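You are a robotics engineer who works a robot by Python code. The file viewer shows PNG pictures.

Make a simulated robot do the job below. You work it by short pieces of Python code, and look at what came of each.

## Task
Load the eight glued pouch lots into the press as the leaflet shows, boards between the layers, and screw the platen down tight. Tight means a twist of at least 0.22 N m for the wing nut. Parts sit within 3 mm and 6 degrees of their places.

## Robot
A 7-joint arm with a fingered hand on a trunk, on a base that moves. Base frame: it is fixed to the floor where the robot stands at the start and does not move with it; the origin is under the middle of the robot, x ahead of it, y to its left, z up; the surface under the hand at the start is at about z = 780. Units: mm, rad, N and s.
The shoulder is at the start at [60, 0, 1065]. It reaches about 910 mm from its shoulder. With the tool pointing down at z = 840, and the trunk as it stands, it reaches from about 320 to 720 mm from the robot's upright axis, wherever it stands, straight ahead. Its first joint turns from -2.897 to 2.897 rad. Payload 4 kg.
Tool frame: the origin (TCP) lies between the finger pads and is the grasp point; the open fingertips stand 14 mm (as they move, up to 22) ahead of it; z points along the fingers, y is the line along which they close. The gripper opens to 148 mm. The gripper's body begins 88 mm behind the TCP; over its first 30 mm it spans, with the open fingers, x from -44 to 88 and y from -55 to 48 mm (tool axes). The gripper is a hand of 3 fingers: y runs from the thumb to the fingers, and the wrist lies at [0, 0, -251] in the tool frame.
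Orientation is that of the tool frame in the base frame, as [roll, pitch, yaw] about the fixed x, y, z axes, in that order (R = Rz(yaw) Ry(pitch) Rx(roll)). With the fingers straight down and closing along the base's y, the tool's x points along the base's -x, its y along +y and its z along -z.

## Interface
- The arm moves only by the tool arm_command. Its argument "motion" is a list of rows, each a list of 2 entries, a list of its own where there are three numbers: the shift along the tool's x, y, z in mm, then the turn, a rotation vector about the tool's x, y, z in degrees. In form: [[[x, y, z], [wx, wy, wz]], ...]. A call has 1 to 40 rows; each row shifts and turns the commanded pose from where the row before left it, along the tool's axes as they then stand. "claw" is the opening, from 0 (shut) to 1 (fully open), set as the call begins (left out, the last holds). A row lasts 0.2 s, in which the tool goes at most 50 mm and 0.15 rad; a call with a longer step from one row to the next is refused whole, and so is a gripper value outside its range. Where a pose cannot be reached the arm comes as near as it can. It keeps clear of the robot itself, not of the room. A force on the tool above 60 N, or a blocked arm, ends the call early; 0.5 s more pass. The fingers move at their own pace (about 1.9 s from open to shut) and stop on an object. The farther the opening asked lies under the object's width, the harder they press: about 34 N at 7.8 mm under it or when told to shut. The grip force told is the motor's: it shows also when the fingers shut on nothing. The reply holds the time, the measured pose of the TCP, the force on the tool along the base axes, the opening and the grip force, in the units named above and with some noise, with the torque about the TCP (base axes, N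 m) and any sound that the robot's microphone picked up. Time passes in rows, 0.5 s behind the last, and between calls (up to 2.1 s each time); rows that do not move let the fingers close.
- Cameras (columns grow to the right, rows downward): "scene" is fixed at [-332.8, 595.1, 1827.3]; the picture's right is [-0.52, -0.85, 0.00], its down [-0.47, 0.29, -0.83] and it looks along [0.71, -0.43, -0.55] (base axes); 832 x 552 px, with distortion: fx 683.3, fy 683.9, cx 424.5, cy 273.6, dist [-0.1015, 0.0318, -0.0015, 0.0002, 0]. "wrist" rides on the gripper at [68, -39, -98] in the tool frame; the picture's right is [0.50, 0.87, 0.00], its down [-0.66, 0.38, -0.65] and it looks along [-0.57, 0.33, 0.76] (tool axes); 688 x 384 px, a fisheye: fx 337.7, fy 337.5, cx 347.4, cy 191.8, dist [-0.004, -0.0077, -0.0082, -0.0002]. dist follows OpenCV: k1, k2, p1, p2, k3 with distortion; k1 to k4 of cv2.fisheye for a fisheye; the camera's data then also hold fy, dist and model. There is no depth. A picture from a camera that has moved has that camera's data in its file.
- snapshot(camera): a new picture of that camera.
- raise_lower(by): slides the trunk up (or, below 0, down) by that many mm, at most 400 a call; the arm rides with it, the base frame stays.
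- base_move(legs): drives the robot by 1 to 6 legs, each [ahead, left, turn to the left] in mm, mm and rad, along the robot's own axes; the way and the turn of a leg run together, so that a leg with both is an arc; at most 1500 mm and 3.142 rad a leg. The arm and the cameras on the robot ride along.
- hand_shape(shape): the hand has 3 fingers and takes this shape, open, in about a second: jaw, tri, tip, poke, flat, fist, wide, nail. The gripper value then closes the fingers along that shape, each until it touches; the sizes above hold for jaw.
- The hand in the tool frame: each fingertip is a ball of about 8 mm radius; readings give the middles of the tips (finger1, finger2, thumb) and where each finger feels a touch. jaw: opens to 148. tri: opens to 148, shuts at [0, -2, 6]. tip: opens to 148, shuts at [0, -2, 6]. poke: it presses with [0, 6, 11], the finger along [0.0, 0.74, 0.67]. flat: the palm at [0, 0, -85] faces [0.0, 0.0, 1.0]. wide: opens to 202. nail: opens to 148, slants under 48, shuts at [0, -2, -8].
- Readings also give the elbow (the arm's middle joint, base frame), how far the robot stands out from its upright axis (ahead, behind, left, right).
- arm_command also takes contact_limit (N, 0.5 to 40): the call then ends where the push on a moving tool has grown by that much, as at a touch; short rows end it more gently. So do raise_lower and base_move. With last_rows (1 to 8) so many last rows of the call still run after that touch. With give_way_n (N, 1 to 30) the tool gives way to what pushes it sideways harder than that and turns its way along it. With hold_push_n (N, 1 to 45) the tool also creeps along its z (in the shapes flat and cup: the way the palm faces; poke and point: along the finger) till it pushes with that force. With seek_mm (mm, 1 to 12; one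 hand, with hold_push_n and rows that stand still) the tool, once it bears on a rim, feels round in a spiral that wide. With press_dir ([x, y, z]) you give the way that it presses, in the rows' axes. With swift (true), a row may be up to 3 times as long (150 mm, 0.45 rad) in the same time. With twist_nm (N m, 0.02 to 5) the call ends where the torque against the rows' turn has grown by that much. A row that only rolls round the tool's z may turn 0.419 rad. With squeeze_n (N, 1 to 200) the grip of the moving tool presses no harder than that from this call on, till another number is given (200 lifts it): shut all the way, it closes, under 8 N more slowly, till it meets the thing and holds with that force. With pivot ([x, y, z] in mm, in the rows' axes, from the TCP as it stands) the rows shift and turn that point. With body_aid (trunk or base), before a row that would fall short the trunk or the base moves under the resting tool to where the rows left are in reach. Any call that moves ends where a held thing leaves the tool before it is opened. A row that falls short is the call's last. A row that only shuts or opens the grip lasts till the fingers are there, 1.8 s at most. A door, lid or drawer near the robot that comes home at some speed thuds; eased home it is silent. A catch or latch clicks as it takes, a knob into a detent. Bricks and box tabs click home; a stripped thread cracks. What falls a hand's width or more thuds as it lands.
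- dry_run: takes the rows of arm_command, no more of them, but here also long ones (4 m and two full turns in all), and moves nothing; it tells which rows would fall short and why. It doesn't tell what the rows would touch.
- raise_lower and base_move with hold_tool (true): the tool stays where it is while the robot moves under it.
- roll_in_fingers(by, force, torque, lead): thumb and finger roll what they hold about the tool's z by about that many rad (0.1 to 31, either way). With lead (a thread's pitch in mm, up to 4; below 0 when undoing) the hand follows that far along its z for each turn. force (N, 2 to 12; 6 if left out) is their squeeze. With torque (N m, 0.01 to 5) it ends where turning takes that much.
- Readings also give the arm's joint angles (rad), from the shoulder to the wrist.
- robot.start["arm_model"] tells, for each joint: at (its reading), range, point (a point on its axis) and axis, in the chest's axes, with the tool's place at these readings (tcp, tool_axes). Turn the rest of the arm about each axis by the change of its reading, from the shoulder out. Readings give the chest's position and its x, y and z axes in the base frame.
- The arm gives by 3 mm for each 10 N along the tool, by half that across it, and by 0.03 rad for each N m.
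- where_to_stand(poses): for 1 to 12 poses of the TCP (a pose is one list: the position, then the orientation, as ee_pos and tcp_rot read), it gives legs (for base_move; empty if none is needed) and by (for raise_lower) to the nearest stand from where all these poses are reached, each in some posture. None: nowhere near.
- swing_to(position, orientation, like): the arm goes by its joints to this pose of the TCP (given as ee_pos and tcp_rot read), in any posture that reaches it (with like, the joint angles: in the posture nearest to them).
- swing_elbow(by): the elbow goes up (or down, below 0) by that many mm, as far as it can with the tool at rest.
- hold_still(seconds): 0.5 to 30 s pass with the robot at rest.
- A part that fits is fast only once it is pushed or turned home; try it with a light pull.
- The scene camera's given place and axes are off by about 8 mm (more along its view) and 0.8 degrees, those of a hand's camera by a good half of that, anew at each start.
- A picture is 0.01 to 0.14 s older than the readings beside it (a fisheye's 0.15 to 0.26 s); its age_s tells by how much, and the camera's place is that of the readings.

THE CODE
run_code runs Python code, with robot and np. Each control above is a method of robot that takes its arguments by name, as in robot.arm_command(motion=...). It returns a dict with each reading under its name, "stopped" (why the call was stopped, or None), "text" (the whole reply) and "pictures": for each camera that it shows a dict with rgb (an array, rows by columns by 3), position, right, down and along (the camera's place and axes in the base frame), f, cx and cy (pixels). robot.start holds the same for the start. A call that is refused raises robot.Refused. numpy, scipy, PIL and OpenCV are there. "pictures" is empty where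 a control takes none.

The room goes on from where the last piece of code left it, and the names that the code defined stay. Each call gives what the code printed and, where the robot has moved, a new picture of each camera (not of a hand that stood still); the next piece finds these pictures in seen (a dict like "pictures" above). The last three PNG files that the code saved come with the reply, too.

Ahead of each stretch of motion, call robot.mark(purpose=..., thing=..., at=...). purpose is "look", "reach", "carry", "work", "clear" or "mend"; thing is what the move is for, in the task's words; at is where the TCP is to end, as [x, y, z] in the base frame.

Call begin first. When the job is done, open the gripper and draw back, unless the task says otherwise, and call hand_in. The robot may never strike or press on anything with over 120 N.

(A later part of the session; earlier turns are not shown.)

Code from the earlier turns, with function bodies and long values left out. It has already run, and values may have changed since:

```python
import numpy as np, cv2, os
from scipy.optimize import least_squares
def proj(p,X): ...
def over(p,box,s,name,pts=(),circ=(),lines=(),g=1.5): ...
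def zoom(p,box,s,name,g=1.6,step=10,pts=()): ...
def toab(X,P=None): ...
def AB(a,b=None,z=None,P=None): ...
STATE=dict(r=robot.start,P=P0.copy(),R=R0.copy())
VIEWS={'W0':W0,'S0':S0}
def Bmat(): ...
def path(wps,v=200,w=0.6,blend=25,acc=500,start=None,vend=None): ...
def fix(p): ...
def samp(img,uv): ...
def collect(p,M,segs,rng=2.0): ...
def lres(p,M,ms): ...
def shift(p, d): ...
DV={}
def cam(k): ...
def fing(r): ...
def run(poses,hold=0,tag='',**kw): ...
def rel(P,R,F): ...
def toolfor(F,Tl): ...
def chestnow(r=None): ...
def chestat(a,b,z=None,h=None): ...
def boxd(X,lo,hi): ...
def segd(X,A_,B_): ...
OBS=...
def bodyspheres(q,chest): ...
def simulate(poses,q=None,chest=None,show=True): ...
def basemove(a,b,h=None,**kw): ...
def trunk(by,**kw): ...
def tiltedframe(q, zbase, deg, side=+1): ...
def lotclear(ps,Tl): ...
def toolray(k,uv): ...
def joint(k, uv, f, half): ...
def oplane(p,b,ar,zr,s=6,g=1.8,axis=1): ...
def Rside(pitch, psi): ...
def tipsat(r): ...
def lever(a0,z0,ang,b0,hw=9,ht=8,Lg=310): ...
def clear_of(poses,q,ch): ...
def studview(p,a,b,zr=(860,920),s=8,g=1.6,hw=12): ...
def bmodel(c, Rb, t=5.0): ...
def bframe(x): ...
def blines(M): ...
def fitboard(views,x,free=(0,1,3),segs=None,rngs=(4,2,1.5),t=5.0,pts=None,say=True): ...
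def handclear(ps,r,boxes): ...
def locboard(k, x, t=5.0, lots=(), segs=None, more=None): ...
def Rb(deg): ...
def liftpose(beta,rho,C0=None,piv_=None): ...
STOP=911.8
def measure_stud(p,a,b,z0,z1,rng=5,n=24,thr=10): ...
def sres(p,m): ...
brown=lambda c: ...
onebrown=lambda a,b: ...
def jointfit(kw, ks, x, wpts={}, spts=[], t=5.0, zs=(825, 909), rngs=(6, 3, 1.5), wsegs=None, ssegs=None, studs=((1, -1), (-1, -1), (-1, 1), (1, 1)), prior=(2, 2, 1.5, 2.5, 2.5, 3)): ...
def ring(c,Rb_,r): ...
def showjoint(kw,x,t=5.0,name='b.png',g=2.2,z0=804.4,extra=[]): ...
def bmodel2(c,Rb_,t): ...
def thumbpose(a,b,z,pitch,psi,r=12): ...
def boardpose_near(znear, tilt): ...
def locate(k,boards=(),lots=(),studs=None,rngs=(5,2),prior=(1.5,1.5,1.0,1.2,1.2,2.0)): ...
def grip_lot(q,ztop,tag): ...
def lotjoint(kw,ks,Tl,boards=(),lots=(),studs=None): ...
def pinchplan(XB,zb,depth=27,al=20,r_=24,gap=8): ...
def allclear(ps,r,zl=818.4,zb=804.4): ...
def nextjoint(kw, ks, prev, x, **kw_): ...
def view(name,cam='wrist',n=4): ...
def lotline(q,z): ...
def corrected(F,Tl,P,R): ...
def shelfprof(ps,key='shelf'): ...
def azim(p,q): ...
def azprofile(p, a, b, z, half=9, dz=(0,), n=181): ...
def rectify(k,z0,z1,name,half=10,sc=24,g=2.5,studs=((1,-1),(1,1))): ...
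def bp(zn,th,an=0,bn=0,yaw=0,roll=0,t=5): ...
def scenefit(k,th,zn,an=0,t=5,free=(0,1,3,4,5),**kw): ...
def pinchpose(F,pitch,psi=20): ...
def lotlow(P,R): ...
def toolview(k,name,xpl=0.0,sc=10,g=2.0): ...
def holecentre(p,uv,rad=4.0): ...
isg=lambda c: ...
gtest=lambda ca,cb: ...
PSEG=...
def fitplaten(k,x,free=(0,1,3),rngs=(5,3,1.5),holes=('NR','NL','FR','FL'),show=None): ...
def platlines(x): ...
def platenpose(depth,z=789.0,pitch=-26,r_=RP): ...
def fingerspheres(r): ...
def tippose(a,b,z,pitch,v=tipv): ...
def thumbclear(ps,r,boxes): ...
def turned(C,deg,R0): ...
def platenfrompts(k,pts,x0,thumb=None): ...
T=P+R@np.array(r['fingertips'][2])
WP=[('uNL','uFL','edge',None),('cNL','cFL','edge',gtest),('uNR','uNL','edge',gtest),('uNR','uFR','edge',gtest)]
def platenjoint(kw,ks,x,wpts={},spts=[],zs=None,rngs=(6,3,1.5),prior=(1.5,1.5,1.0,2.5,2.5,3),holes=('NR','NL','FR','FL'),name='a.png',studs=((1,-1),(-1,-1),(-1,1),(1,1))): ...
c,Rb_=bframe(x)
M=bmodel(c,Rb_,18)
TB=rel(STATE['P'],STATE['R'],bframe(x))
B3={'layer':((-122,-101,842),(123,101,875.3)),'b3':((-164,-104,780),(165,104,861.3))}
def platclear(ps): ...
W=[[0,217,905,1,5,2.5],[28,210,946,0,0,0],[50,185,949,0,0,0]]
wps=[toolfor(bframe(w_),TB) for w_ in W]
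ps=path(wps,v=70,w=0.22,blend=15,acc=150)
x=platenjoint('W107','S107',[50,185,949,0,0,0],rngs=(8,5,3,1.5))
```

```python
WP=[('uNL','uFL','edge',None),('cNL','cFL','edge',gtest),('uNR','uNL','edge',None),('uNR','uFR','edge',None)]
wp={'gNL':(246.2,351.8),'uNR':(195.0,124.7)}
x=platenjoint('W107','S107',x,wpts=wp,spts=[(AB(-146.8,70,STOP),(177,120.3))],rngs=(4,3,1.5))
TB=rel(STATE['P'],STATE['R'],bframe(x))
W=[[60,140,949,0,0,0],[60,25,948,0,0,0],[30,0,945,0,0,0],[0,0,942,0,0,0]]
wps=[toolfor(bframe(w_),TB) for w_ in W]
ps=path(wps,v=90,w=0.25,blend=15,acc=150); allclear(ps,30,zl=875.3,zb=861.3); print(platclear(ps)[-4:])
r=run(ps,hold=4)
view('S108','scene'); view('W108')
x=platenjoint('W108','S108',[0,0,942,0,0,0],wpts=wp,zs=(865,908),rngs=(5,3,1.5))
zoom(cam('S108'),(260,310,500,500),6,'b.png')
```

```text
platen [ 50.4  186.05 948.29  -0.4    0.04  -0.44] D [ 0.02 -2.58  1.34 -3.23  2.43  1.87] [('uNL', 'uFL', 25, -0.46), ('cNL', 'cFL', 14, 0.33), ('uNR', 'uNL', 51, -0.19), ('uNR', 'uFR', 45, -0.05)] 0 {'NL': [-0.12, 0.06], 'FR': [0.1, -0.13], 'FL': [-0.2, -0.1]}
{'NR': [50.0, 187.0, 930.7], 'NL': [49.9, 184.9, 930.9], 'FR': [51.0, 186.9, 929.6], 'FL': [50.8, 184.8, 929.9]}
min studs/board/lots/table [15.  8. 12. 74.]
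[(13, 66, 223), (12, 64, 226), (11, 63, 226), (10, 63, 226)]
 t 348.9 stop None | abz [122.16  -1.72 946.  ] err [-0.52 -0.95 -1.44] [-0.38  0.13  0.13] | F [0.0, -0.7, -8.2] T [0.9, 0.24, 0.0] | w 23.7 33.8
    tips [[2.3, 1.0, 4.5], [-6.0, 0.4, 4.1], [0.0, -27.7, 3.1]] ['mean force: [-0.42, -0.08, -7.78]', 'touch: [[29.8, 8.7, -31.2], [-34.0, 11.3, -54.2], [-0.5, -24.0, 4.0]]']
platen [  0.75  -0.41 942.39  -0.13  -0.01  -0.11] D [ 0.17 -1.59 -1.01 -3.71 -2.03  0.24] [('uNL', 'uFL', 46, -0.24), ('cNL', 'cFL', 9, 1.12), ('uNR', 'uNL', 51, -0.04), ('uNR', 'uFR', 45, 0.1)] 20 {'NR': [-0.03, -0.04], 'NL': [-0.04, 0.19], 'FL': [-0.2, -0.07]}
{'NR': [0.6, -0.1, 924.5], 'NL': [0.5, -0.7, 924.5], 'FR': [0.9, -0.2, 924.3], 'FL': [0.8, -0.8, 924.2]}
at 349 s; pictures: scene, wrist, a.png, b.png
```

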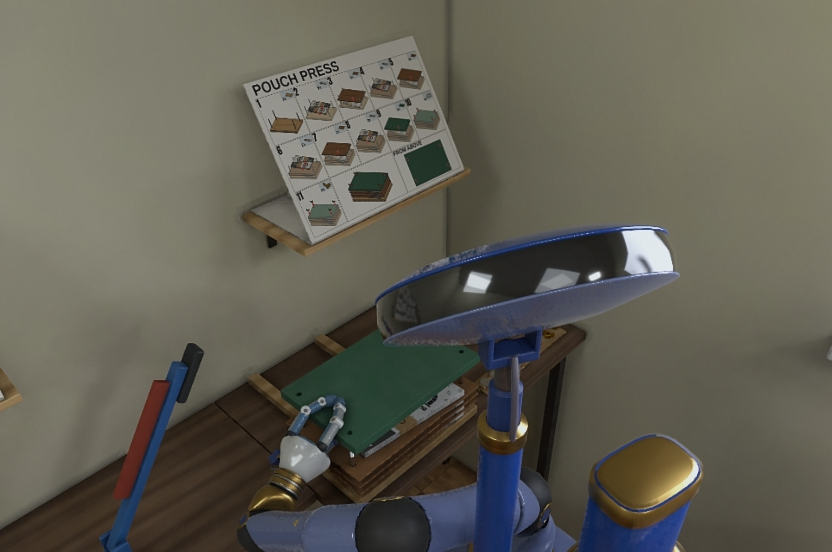

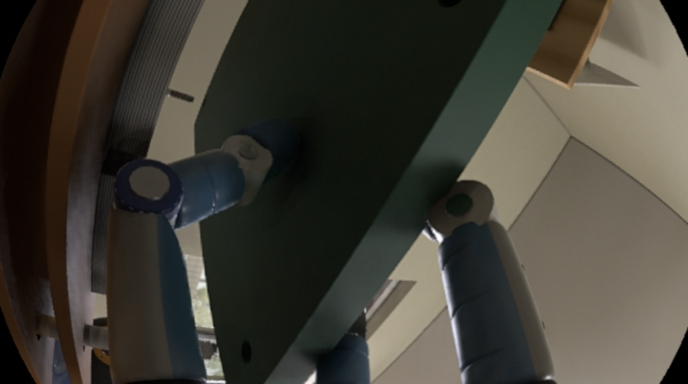

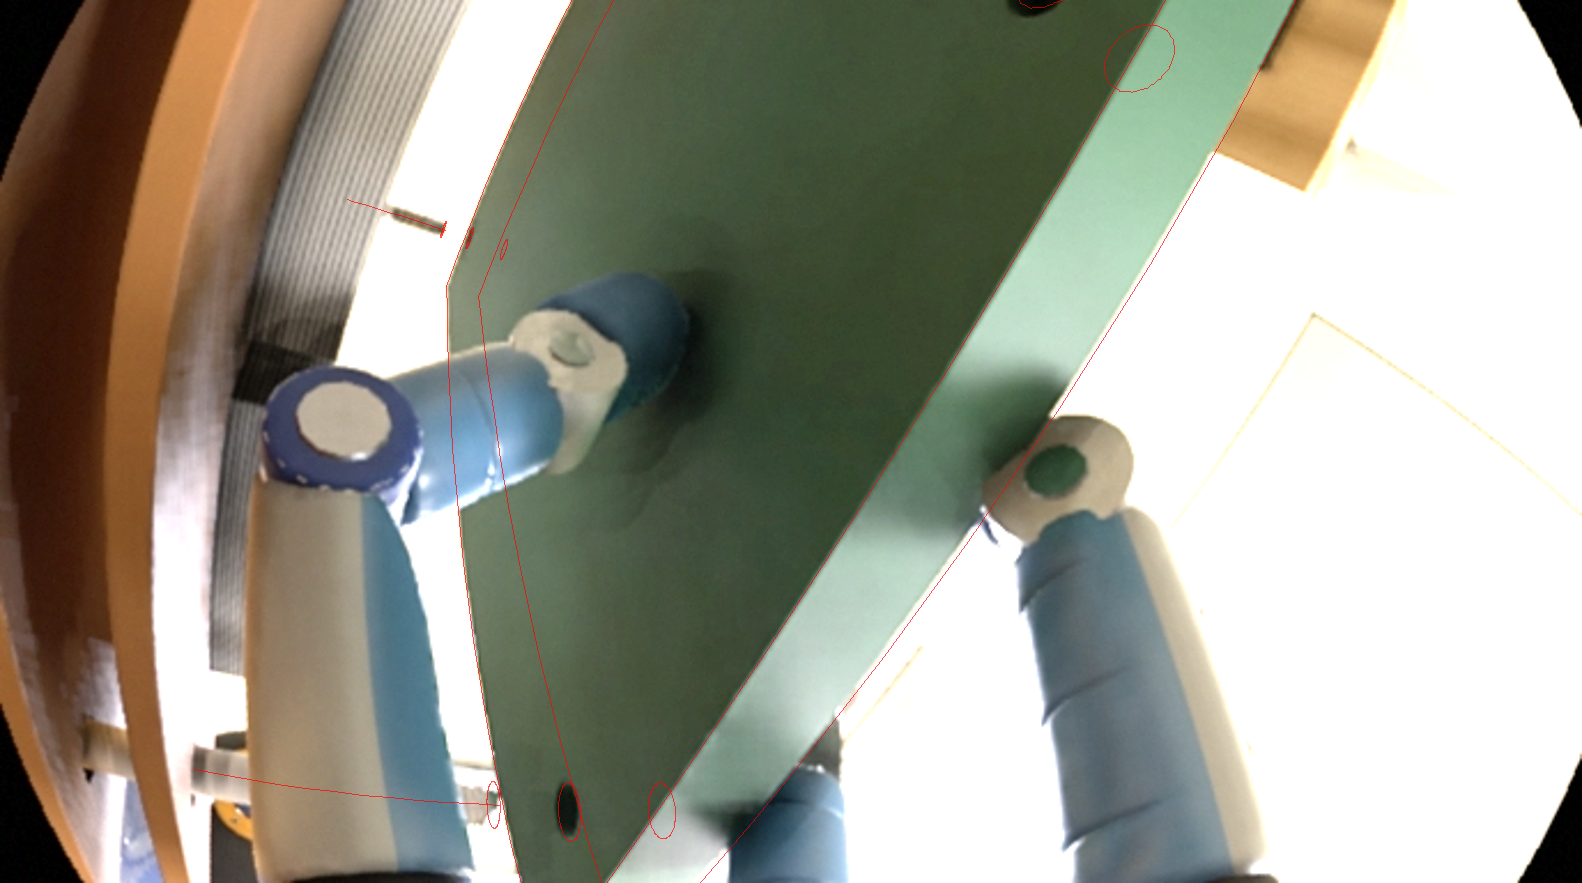

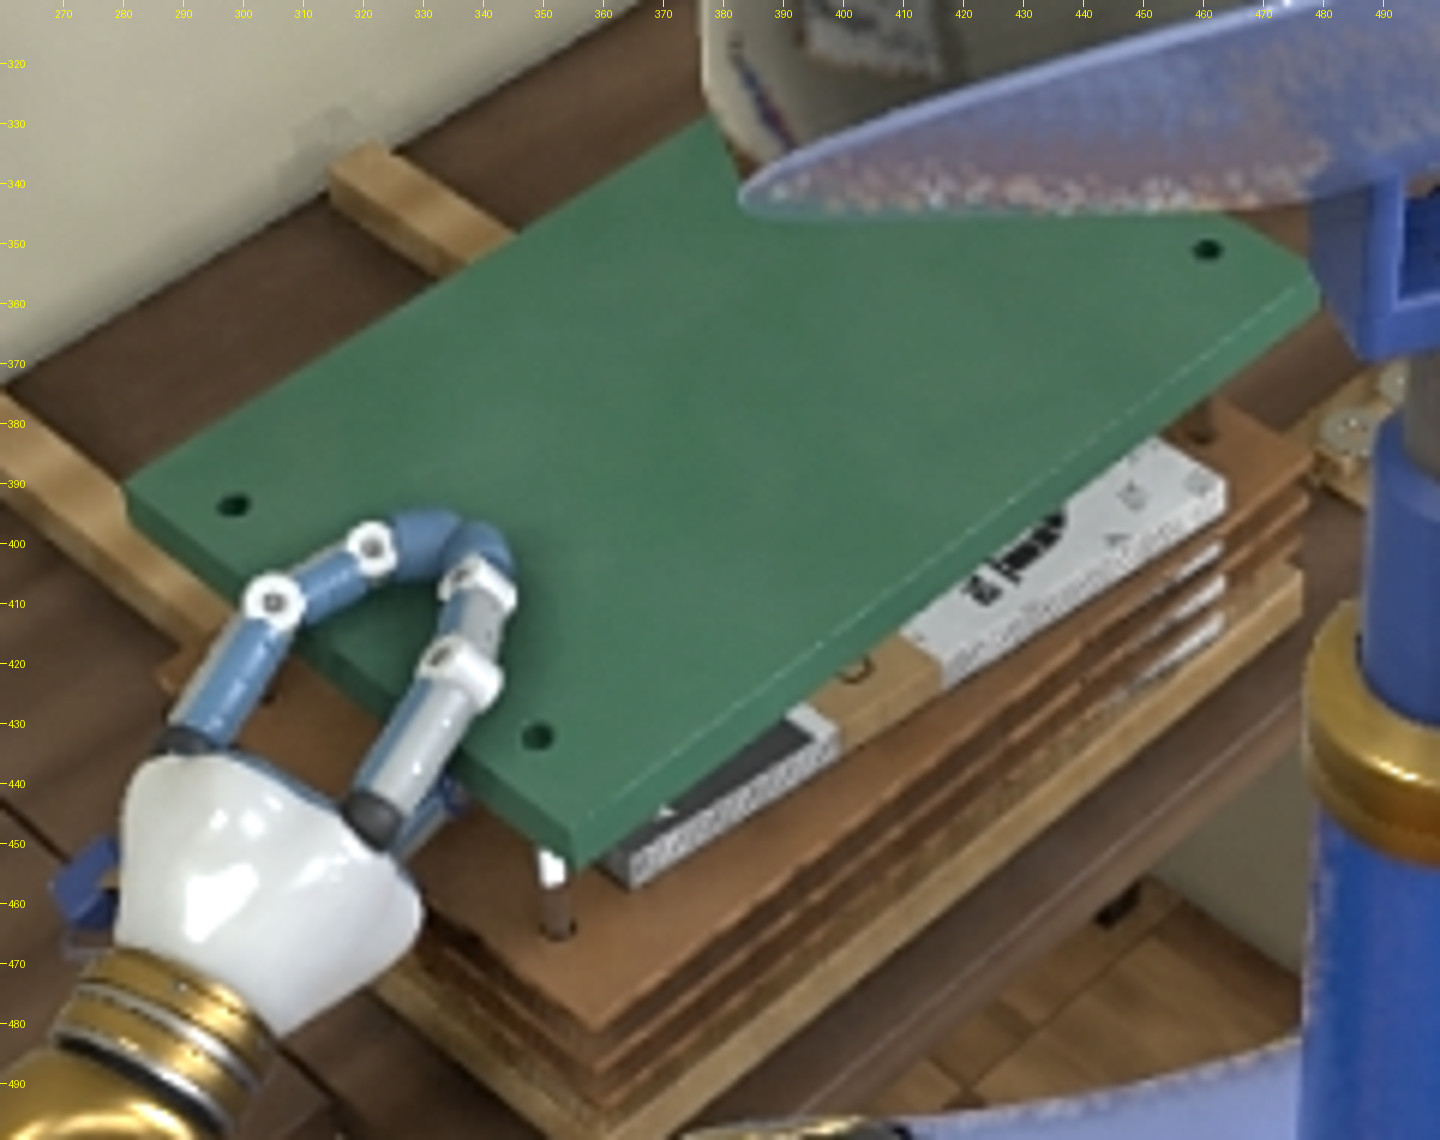

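```python
rectify('W108',895,930,'a.png',sc=26,g=2.2,studs=((1,-1),(-1,-1)),half=12)
rectify('W108',905,935,'b.png',sc=26,g=3,studs=((1,1),),half=12)
```

```text
(1, -1) right of picture = [-0.84  0.54]
(-1, -1) right of picture = [-0.29  0.96]
(1, 1) right of picture = [0.42 0.91]
at 349 s; pictures: a.png, b.png
```

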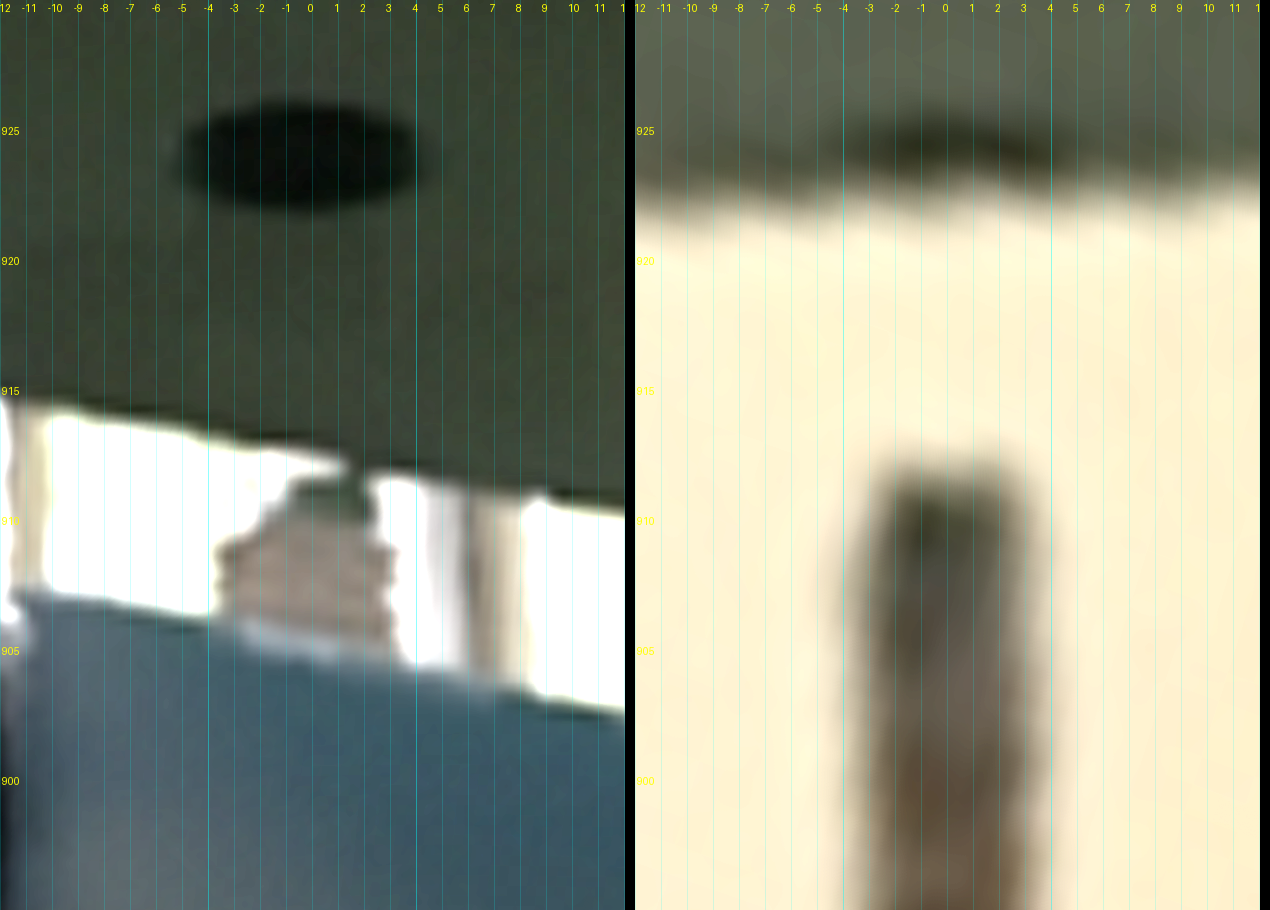

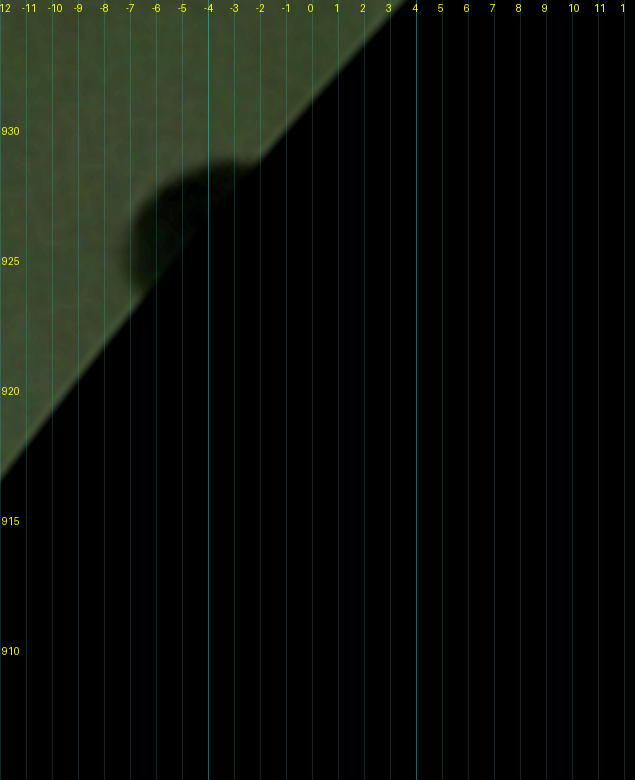

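```python
x=np.array([0.3,-0.05,941.9,-0.13,0,-0.1]); TB=rel(STATE['P'],STATE['R'],bframe(x))
bpp=lambda zn,th,an=0,bn=0,yaw=0,roll=0:bp(zn,th,an,bn,yaw,roll,t=18)
wps=[toolfor(bpp(923,1.5,-0.1),TB),toolfor(bpp(922.5,3,-0.25),TB),toolfor(bpp(922,5.5,-0.6),TB)]
ps=path(wps,v=12,w=0.045,blend=2,acc=100); print(len(ps),thumbclear(ps,31,B3))
r=run(ps,hold=4,contact_limit=3)
view('S109','scene'); view('W109')
x=platenjoint('W109','S109',np.r_[toab(bpp(922,5.2,-0.6)[0]),0,5.2,0],wpts=wp,zs=(865,908),rngs=(5,3,1.5),name='b.png')
rectify('W109',885,930,'a.png',sc=22,g=2.2,studs=((1,-1),(-1,-1)),half=12)
```

```text
11 {'layer': [12.1, 12.2, 12.0, 12.0, 11.9, 11.9, 11.9, 11.9, 11.9, 12.0, 12.0], 'b3': [7.1, 6.8, 6.5, 6.4, 6.2, 6.1, 5.9, 5.9, 5.8, 5.7, 5.6]}
 t 352.1 stop None | abz [119.73  -0.84 940.  ] err [-0.13 -0.2  -3.12] [-0.32 -0.32  0.19] | F [-1.1, 1.0, -7.1] T [0.88, 0.27, 0.0] | w 23.7 33.5
    tips [[4.0, 0.3, 4.1], [-6.0, 0.4, 4.1], [0.0, -27.7, 3.1]] ['mean force: [-0.96, 1.2, -7.71]', 'touch: [[29.4, 9.0, -30.7], [-33.9, 10.9, -53.6], [0.1, -22.9, 5.2]]']
platen [ -1.49   0.38 926.31  -0.08   5.22   0.47] D [-0.31 -1.21 -0.58 -4.69 -2.93  1.27] [('uNL', 'uFL', 46, -0.25), ('cNL', 'cFL', 7, 1.05), ('uNR', 'uNL', 50, -0.04), ('uNR', 'uFR', 43, 0.12)] 15 {'NR': [0.09, 0.54], 'NL': [0.02, 0.29], 'FL': [-0.19, -0.04]}
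{'NR': [0.7, 0.9, 894.4], 'NL': [-0.6, 0.3, 921.2], 'FR': [0.9, 0.8, 895.6], 'FL': [-0.4, 0.2, 922.3]}
(1, -1) right of picture = [-0.83  0.55]
(-1, -1) right of picture = [-0.29  0.96]
at 352 s; pictures: scene, wrist, b.png, a.png
```

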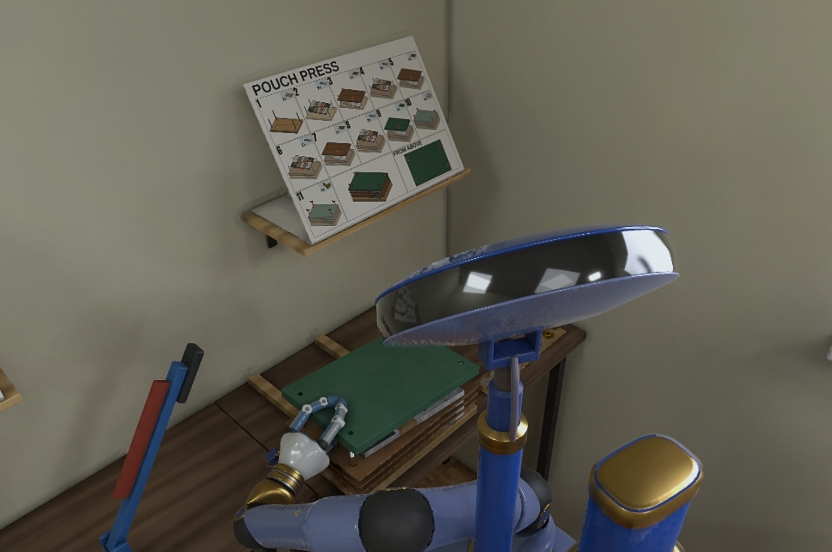

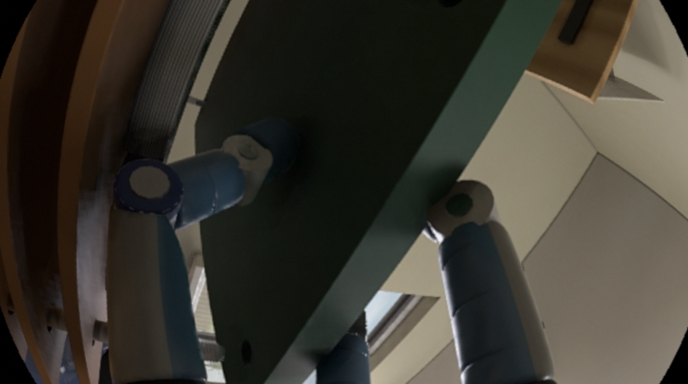

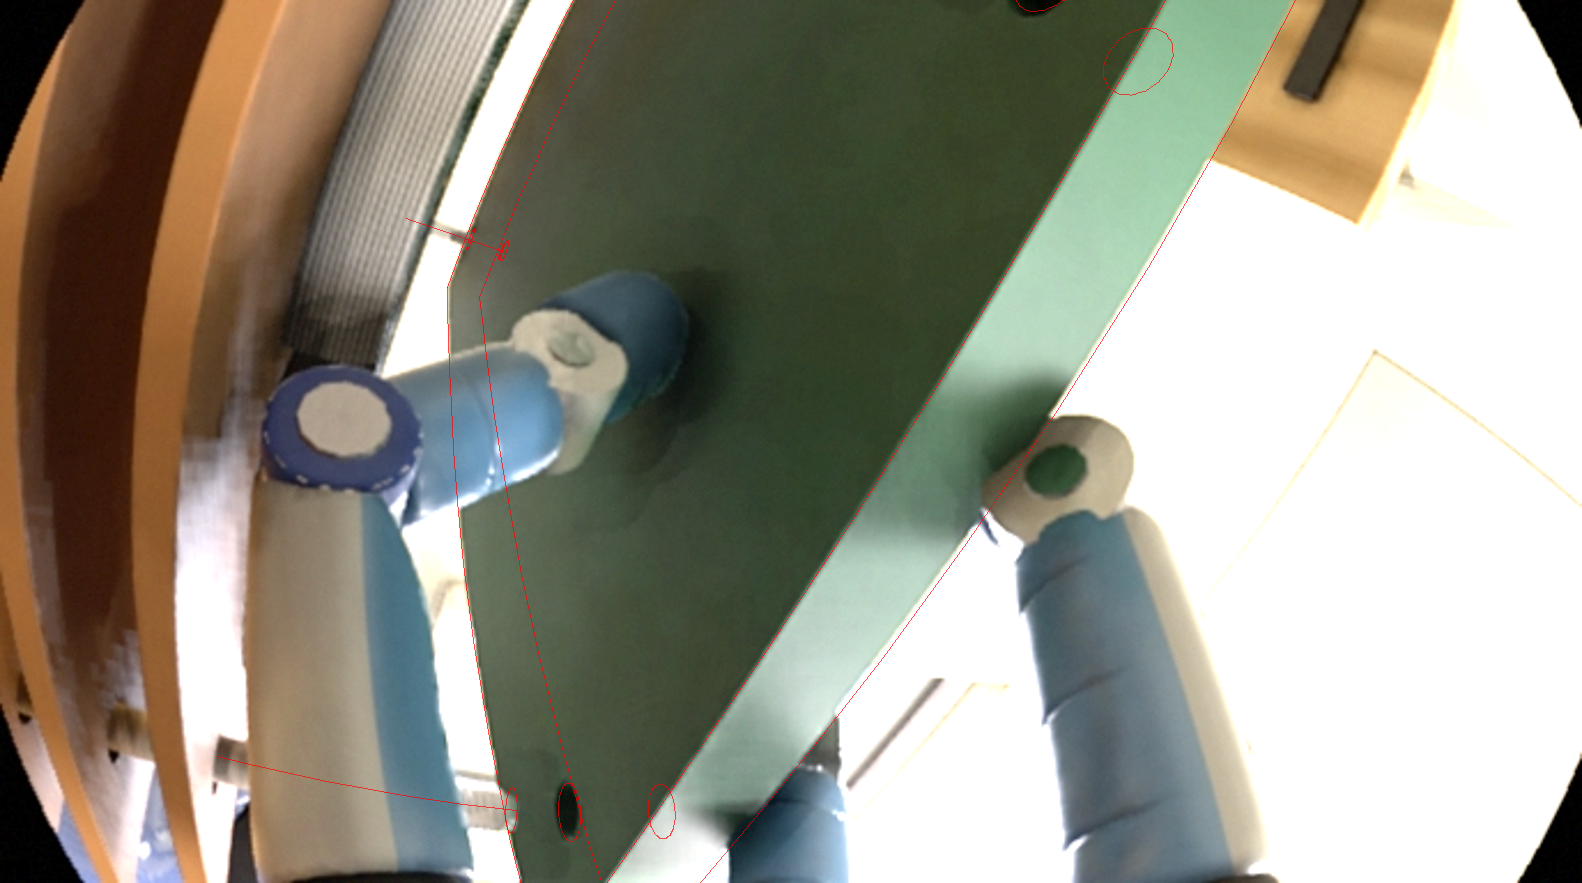

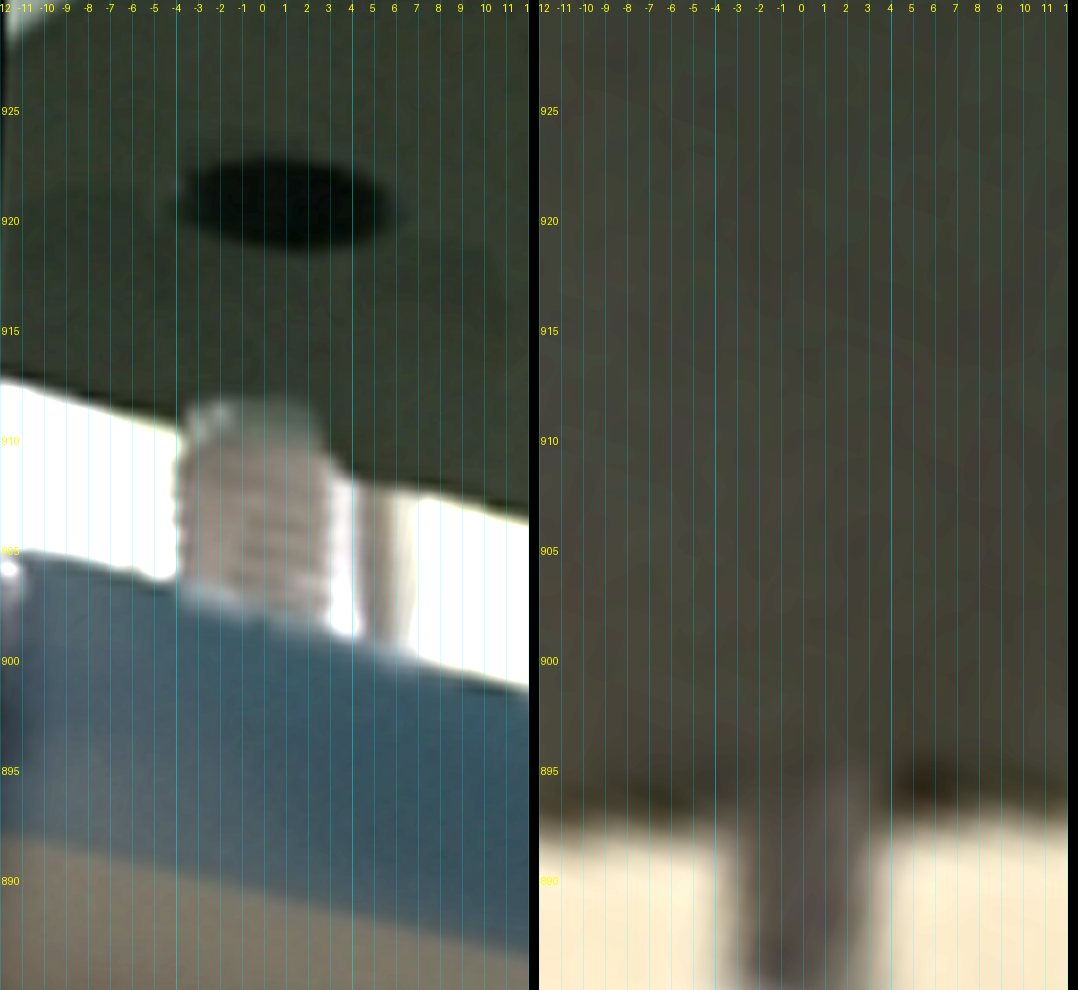

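```python
TB=rel(STATE['P'],STATE['R'],bpp(921.3,5.22,-0.9,1.0,-0.08,0.3))
wps=[toolfor(bpp(921.5,6.0,-0.7,0.0),TB),toolfor(bpp(921.5,7.6,-1.55,0),TB),toolfor(bpp(921.5,9.0,-2.5,0),TB)]
ps=path(wps,v=10,w=0.04,blend=2,acc=100); print(len(ps),thumbclear(ps,31,B3))
r=run(ps,hold=4,contact_limit=4)
print('Fab',Bmat().T@np.array(r.get('mean force',r['wrist_force'])))
view('S110','scene'); view('W110')
x=platenjoint('W110','S110',np.r_[toab(bpp(921.5,8.3,-2)[0]),0,8.3,0],wpts=wp,zs=(865,908),rngs=(5,3,1.5),name='b.png',holes=('NL','FL'))
rectify('W110',868,930,'a.png',sc=17,g=2.2,studs=((1,-1),(-1,-1)),half=12)
```

```text
9 {'layer': [12.3, 12.5, 12.5, 12.5, 12.5, 12.4, 12.4, 12.3, 12.2], 'b3': [5.8, 5.9, 6.0, 6.0, 6.1, 6.1, 6.2, 6.2, 6.2]}
 t 354.9 stop None | abz [117.42  -2.62 939.2 ] err [-1.14  0.21 -2.36] [-0.39 -0.09  0.08] | F [-0.1, 2.1, -6.9] T [0.58, 0.18, 0.02] | w 23.9 34.5
    tips [[3.7, 0.4, 4.0], [-5.0, 0.3, 3.7], [0.0, -27.7, 3.1]] ['mean force: [-1.1, 1.79, -6.75]', 'touch: [[28.2, 8.8, -30.1], [-33.2, 9.8, -53.9], [-0.3, -23.7, 5.1]]']
Fab [ 2.02 -0.58 -6.75]
platen [ -2.45  -1.25 918.02  -0.12   8.35  -0.05] D [  0.47  -1.35  -1.92  -7.98 -12.09  -3.09] [('uNL', 'uFL', 46, -0.11), ('cNL', 'cFL', 9, 0.35), ('uNR', 'uNL', 41, 0.51), ('uNR', 'uFR', 34, 0.62)] 7 {'NL': [0.23, 0.63], 'FL': [0.02, -0.0]}
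{'NR': [1.6, -0.9, 879.0], 'NL': [-1.6, -1.5, 921.6], 'FR': [1.9, -1.0, 878.8], 'FL': [-1.3, -1.6, 921.5]}
(1, -1) right of picture = [-0.83  0.56]
(-1, -1) right of picture = [-0.28  0.96]
at 355 s; pictures: scene, wrist, b.png, a.png
```

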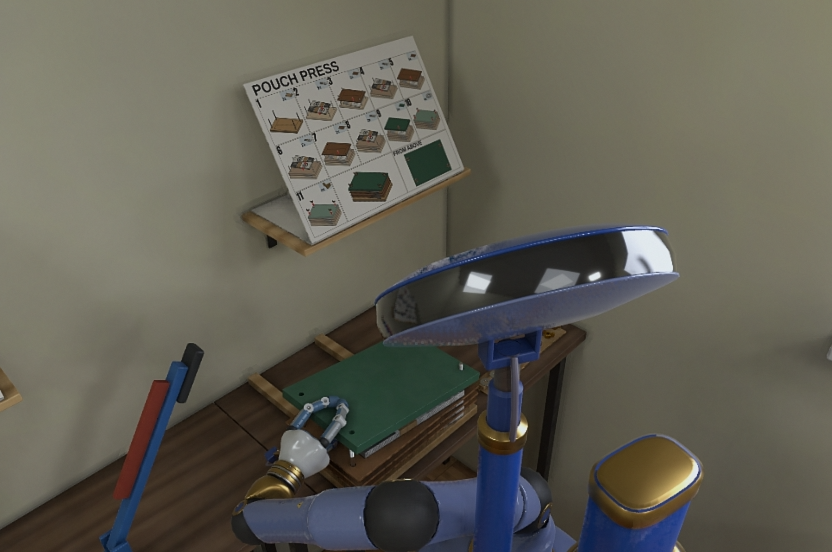

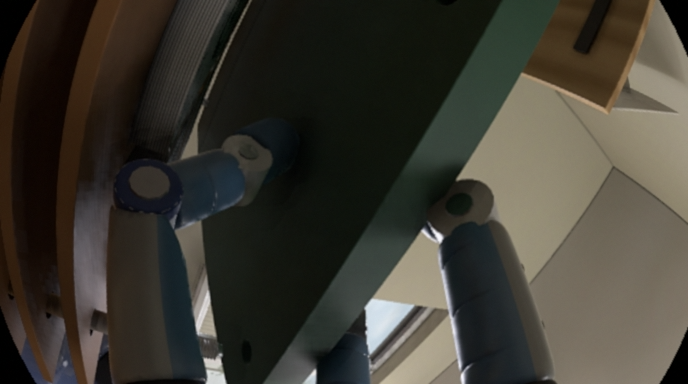

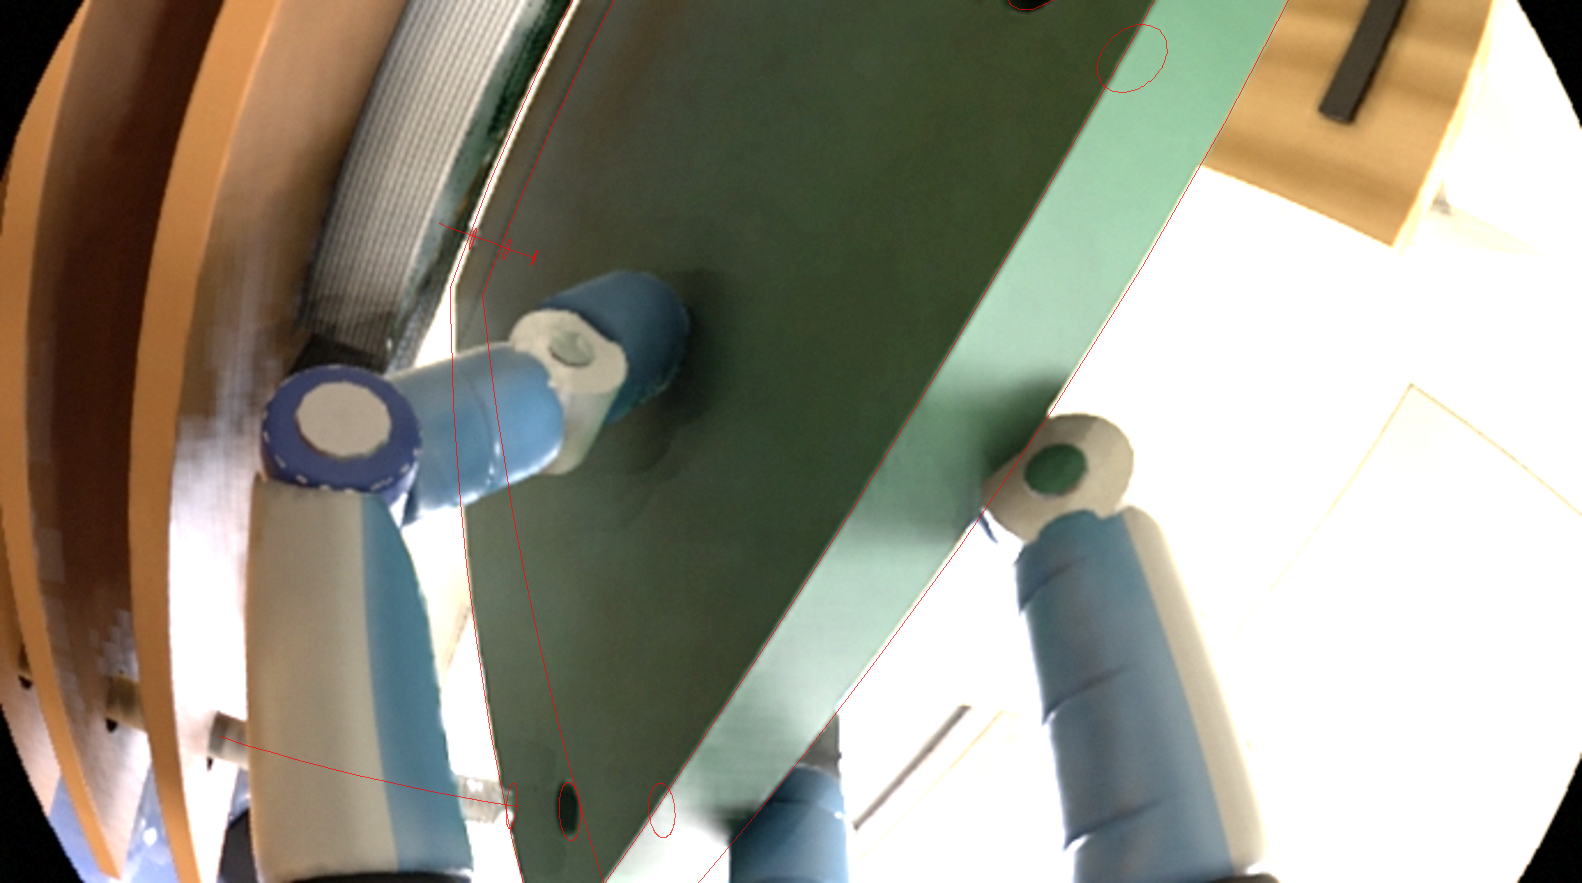

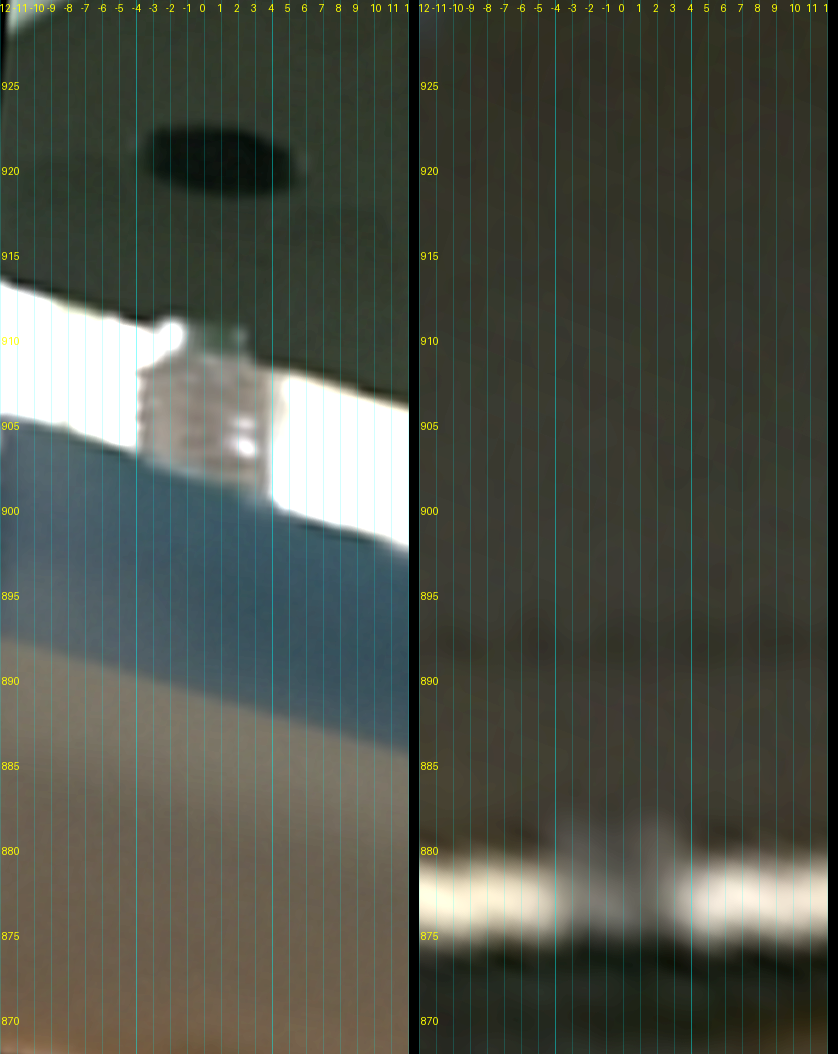

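```python
DV['W110']=np.zeros(6)
x=platenjoint('W110','S110',np.r_[toab(bpp(921.5,7.6,-1.6)[0]),0,7.6,0],wpts={'gNL':(246.6,351.6),'uNR':(197.8,125.2)},spts=[(AB(146.8,-70,STOP),(222.5,349.5))],zs=(865,908),rngs=(4,2.5,1.5),name='b.png',holes=('NL','FL'))
over(cam('S110'),(270,330,490,490),6.5,'a.png',lines=platlines(x)+[[AB(i*146.8,j*70,861),AB(i*146.8,j*70,STOP)] for i in(-1,1) for j in(-1,1)])
```

```text
platen [ -2.42  -1.58 918.45   0.03   8.28  -0.19] D [ 0.32 -1.06 -1.43 -2.36 -4.85 -2.46] [('uNL', 'uFL', 47, -0.23), ('cNL', 'cFL', 9, 0.85), ('uNR', 'uNL', 50, 0.06), ('uNR', 'uFR', 45, 0.12)] 7 {'NL': [0.08, 0.52], 'FL': [0.04, -0.09]}
{'NR': [1.8, -1.7, 879.7], 'NL': [-1.4, -1.4, 922.0], 'FR': [1.7, -1.8, 879.3], 'FL': [-1.4, -1.5, 921.5]}
at 355 s; pictures: b.png, a.png
```

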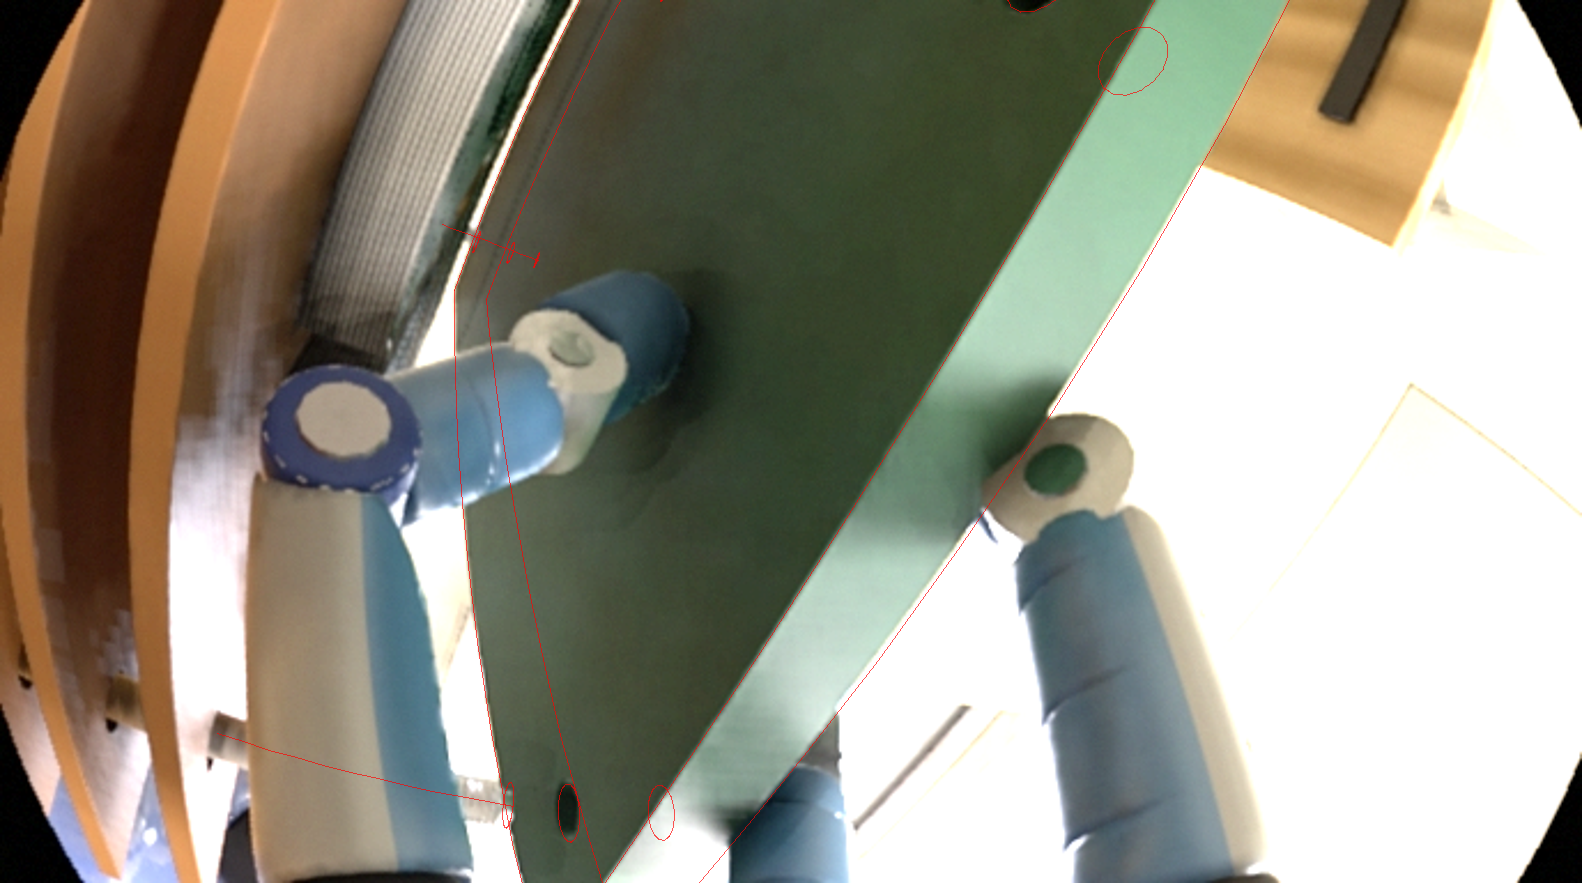

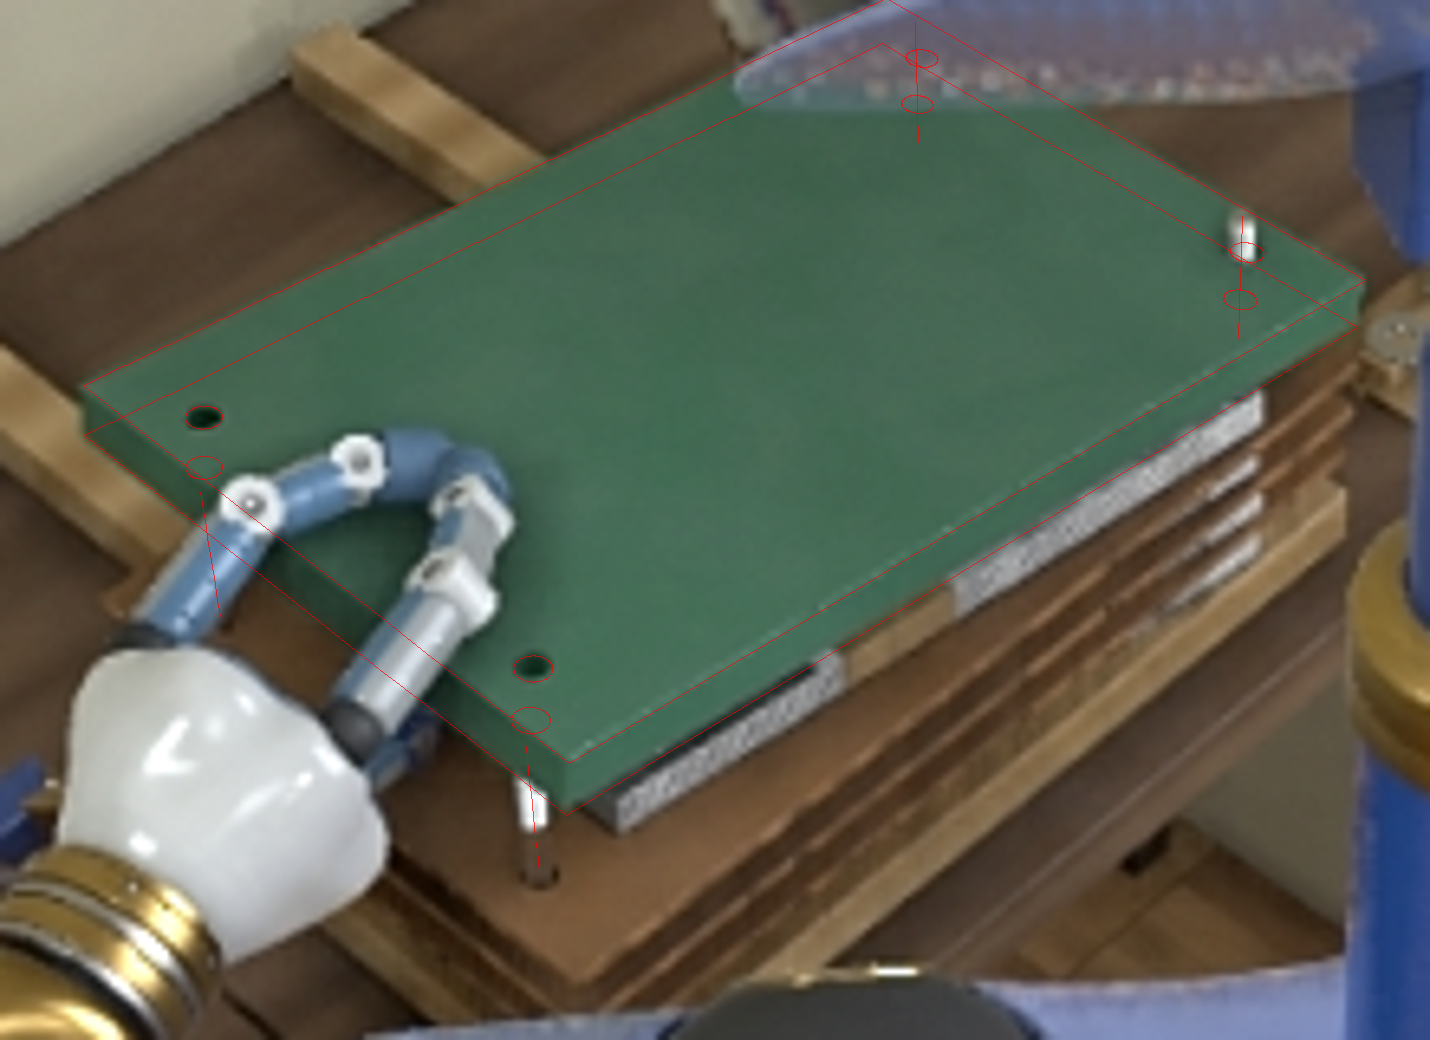

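```python
for k in['W108','W109','W110']:
    p=cam(k); C=toab(p['position']); out=[]
    for bb in(-50,-20,40):
        zs=np.arange(868,930,0.1); X=AB(np.full(len(zs),-164.),np.full(len(zs),float(bb)),zs); I=samp(p['rgb'],proj(p,X)[None])[0].sum(-1)
        hi=np.percentile(I,99); m=I>0.5*(hi+np.percentile(I,10)); i=np.where(m)[0]
        out.append((zs[i[0]].round(1),zs[i[-1]].round(1),round(float(hi))))
    print(k,C.round(1),'lots edge expected',round(C[2]+(875.2-C[2])*(C[0]+164)/(C[0]-123),1),out)
zoom(cam('W110'),(170,0,270,150),8,'a.png',g=2.0)
```

```text
W108 [216.   38.4 873.4] lots edge expected 880.6 [(np.float64(880.3), np.float64(924.4), 323), (np.float64(880.4), np.float64(924.0), 321), (np.float64(897.5), np.float64(924.3), 331)]
W109 [219.4  40.2 877.6] lots edge expected 868.1 [(np.float64(874.9), np.float64(893.1), 317), (np.float64(875.1), np.float64(893.2), 311), (np.float64(868.0), np.float64(893.7), 307)]
W110 [221.2  39.2 882.6] lots edge expected 853.6 [(np.float64(873.6), np.float64(877.3), 333), (np.float64(873.7), np.float64(876.9), 293), (np.float64(873.9), np.float64(876.8), 270)]
at 355 s; pictures: a.png
```

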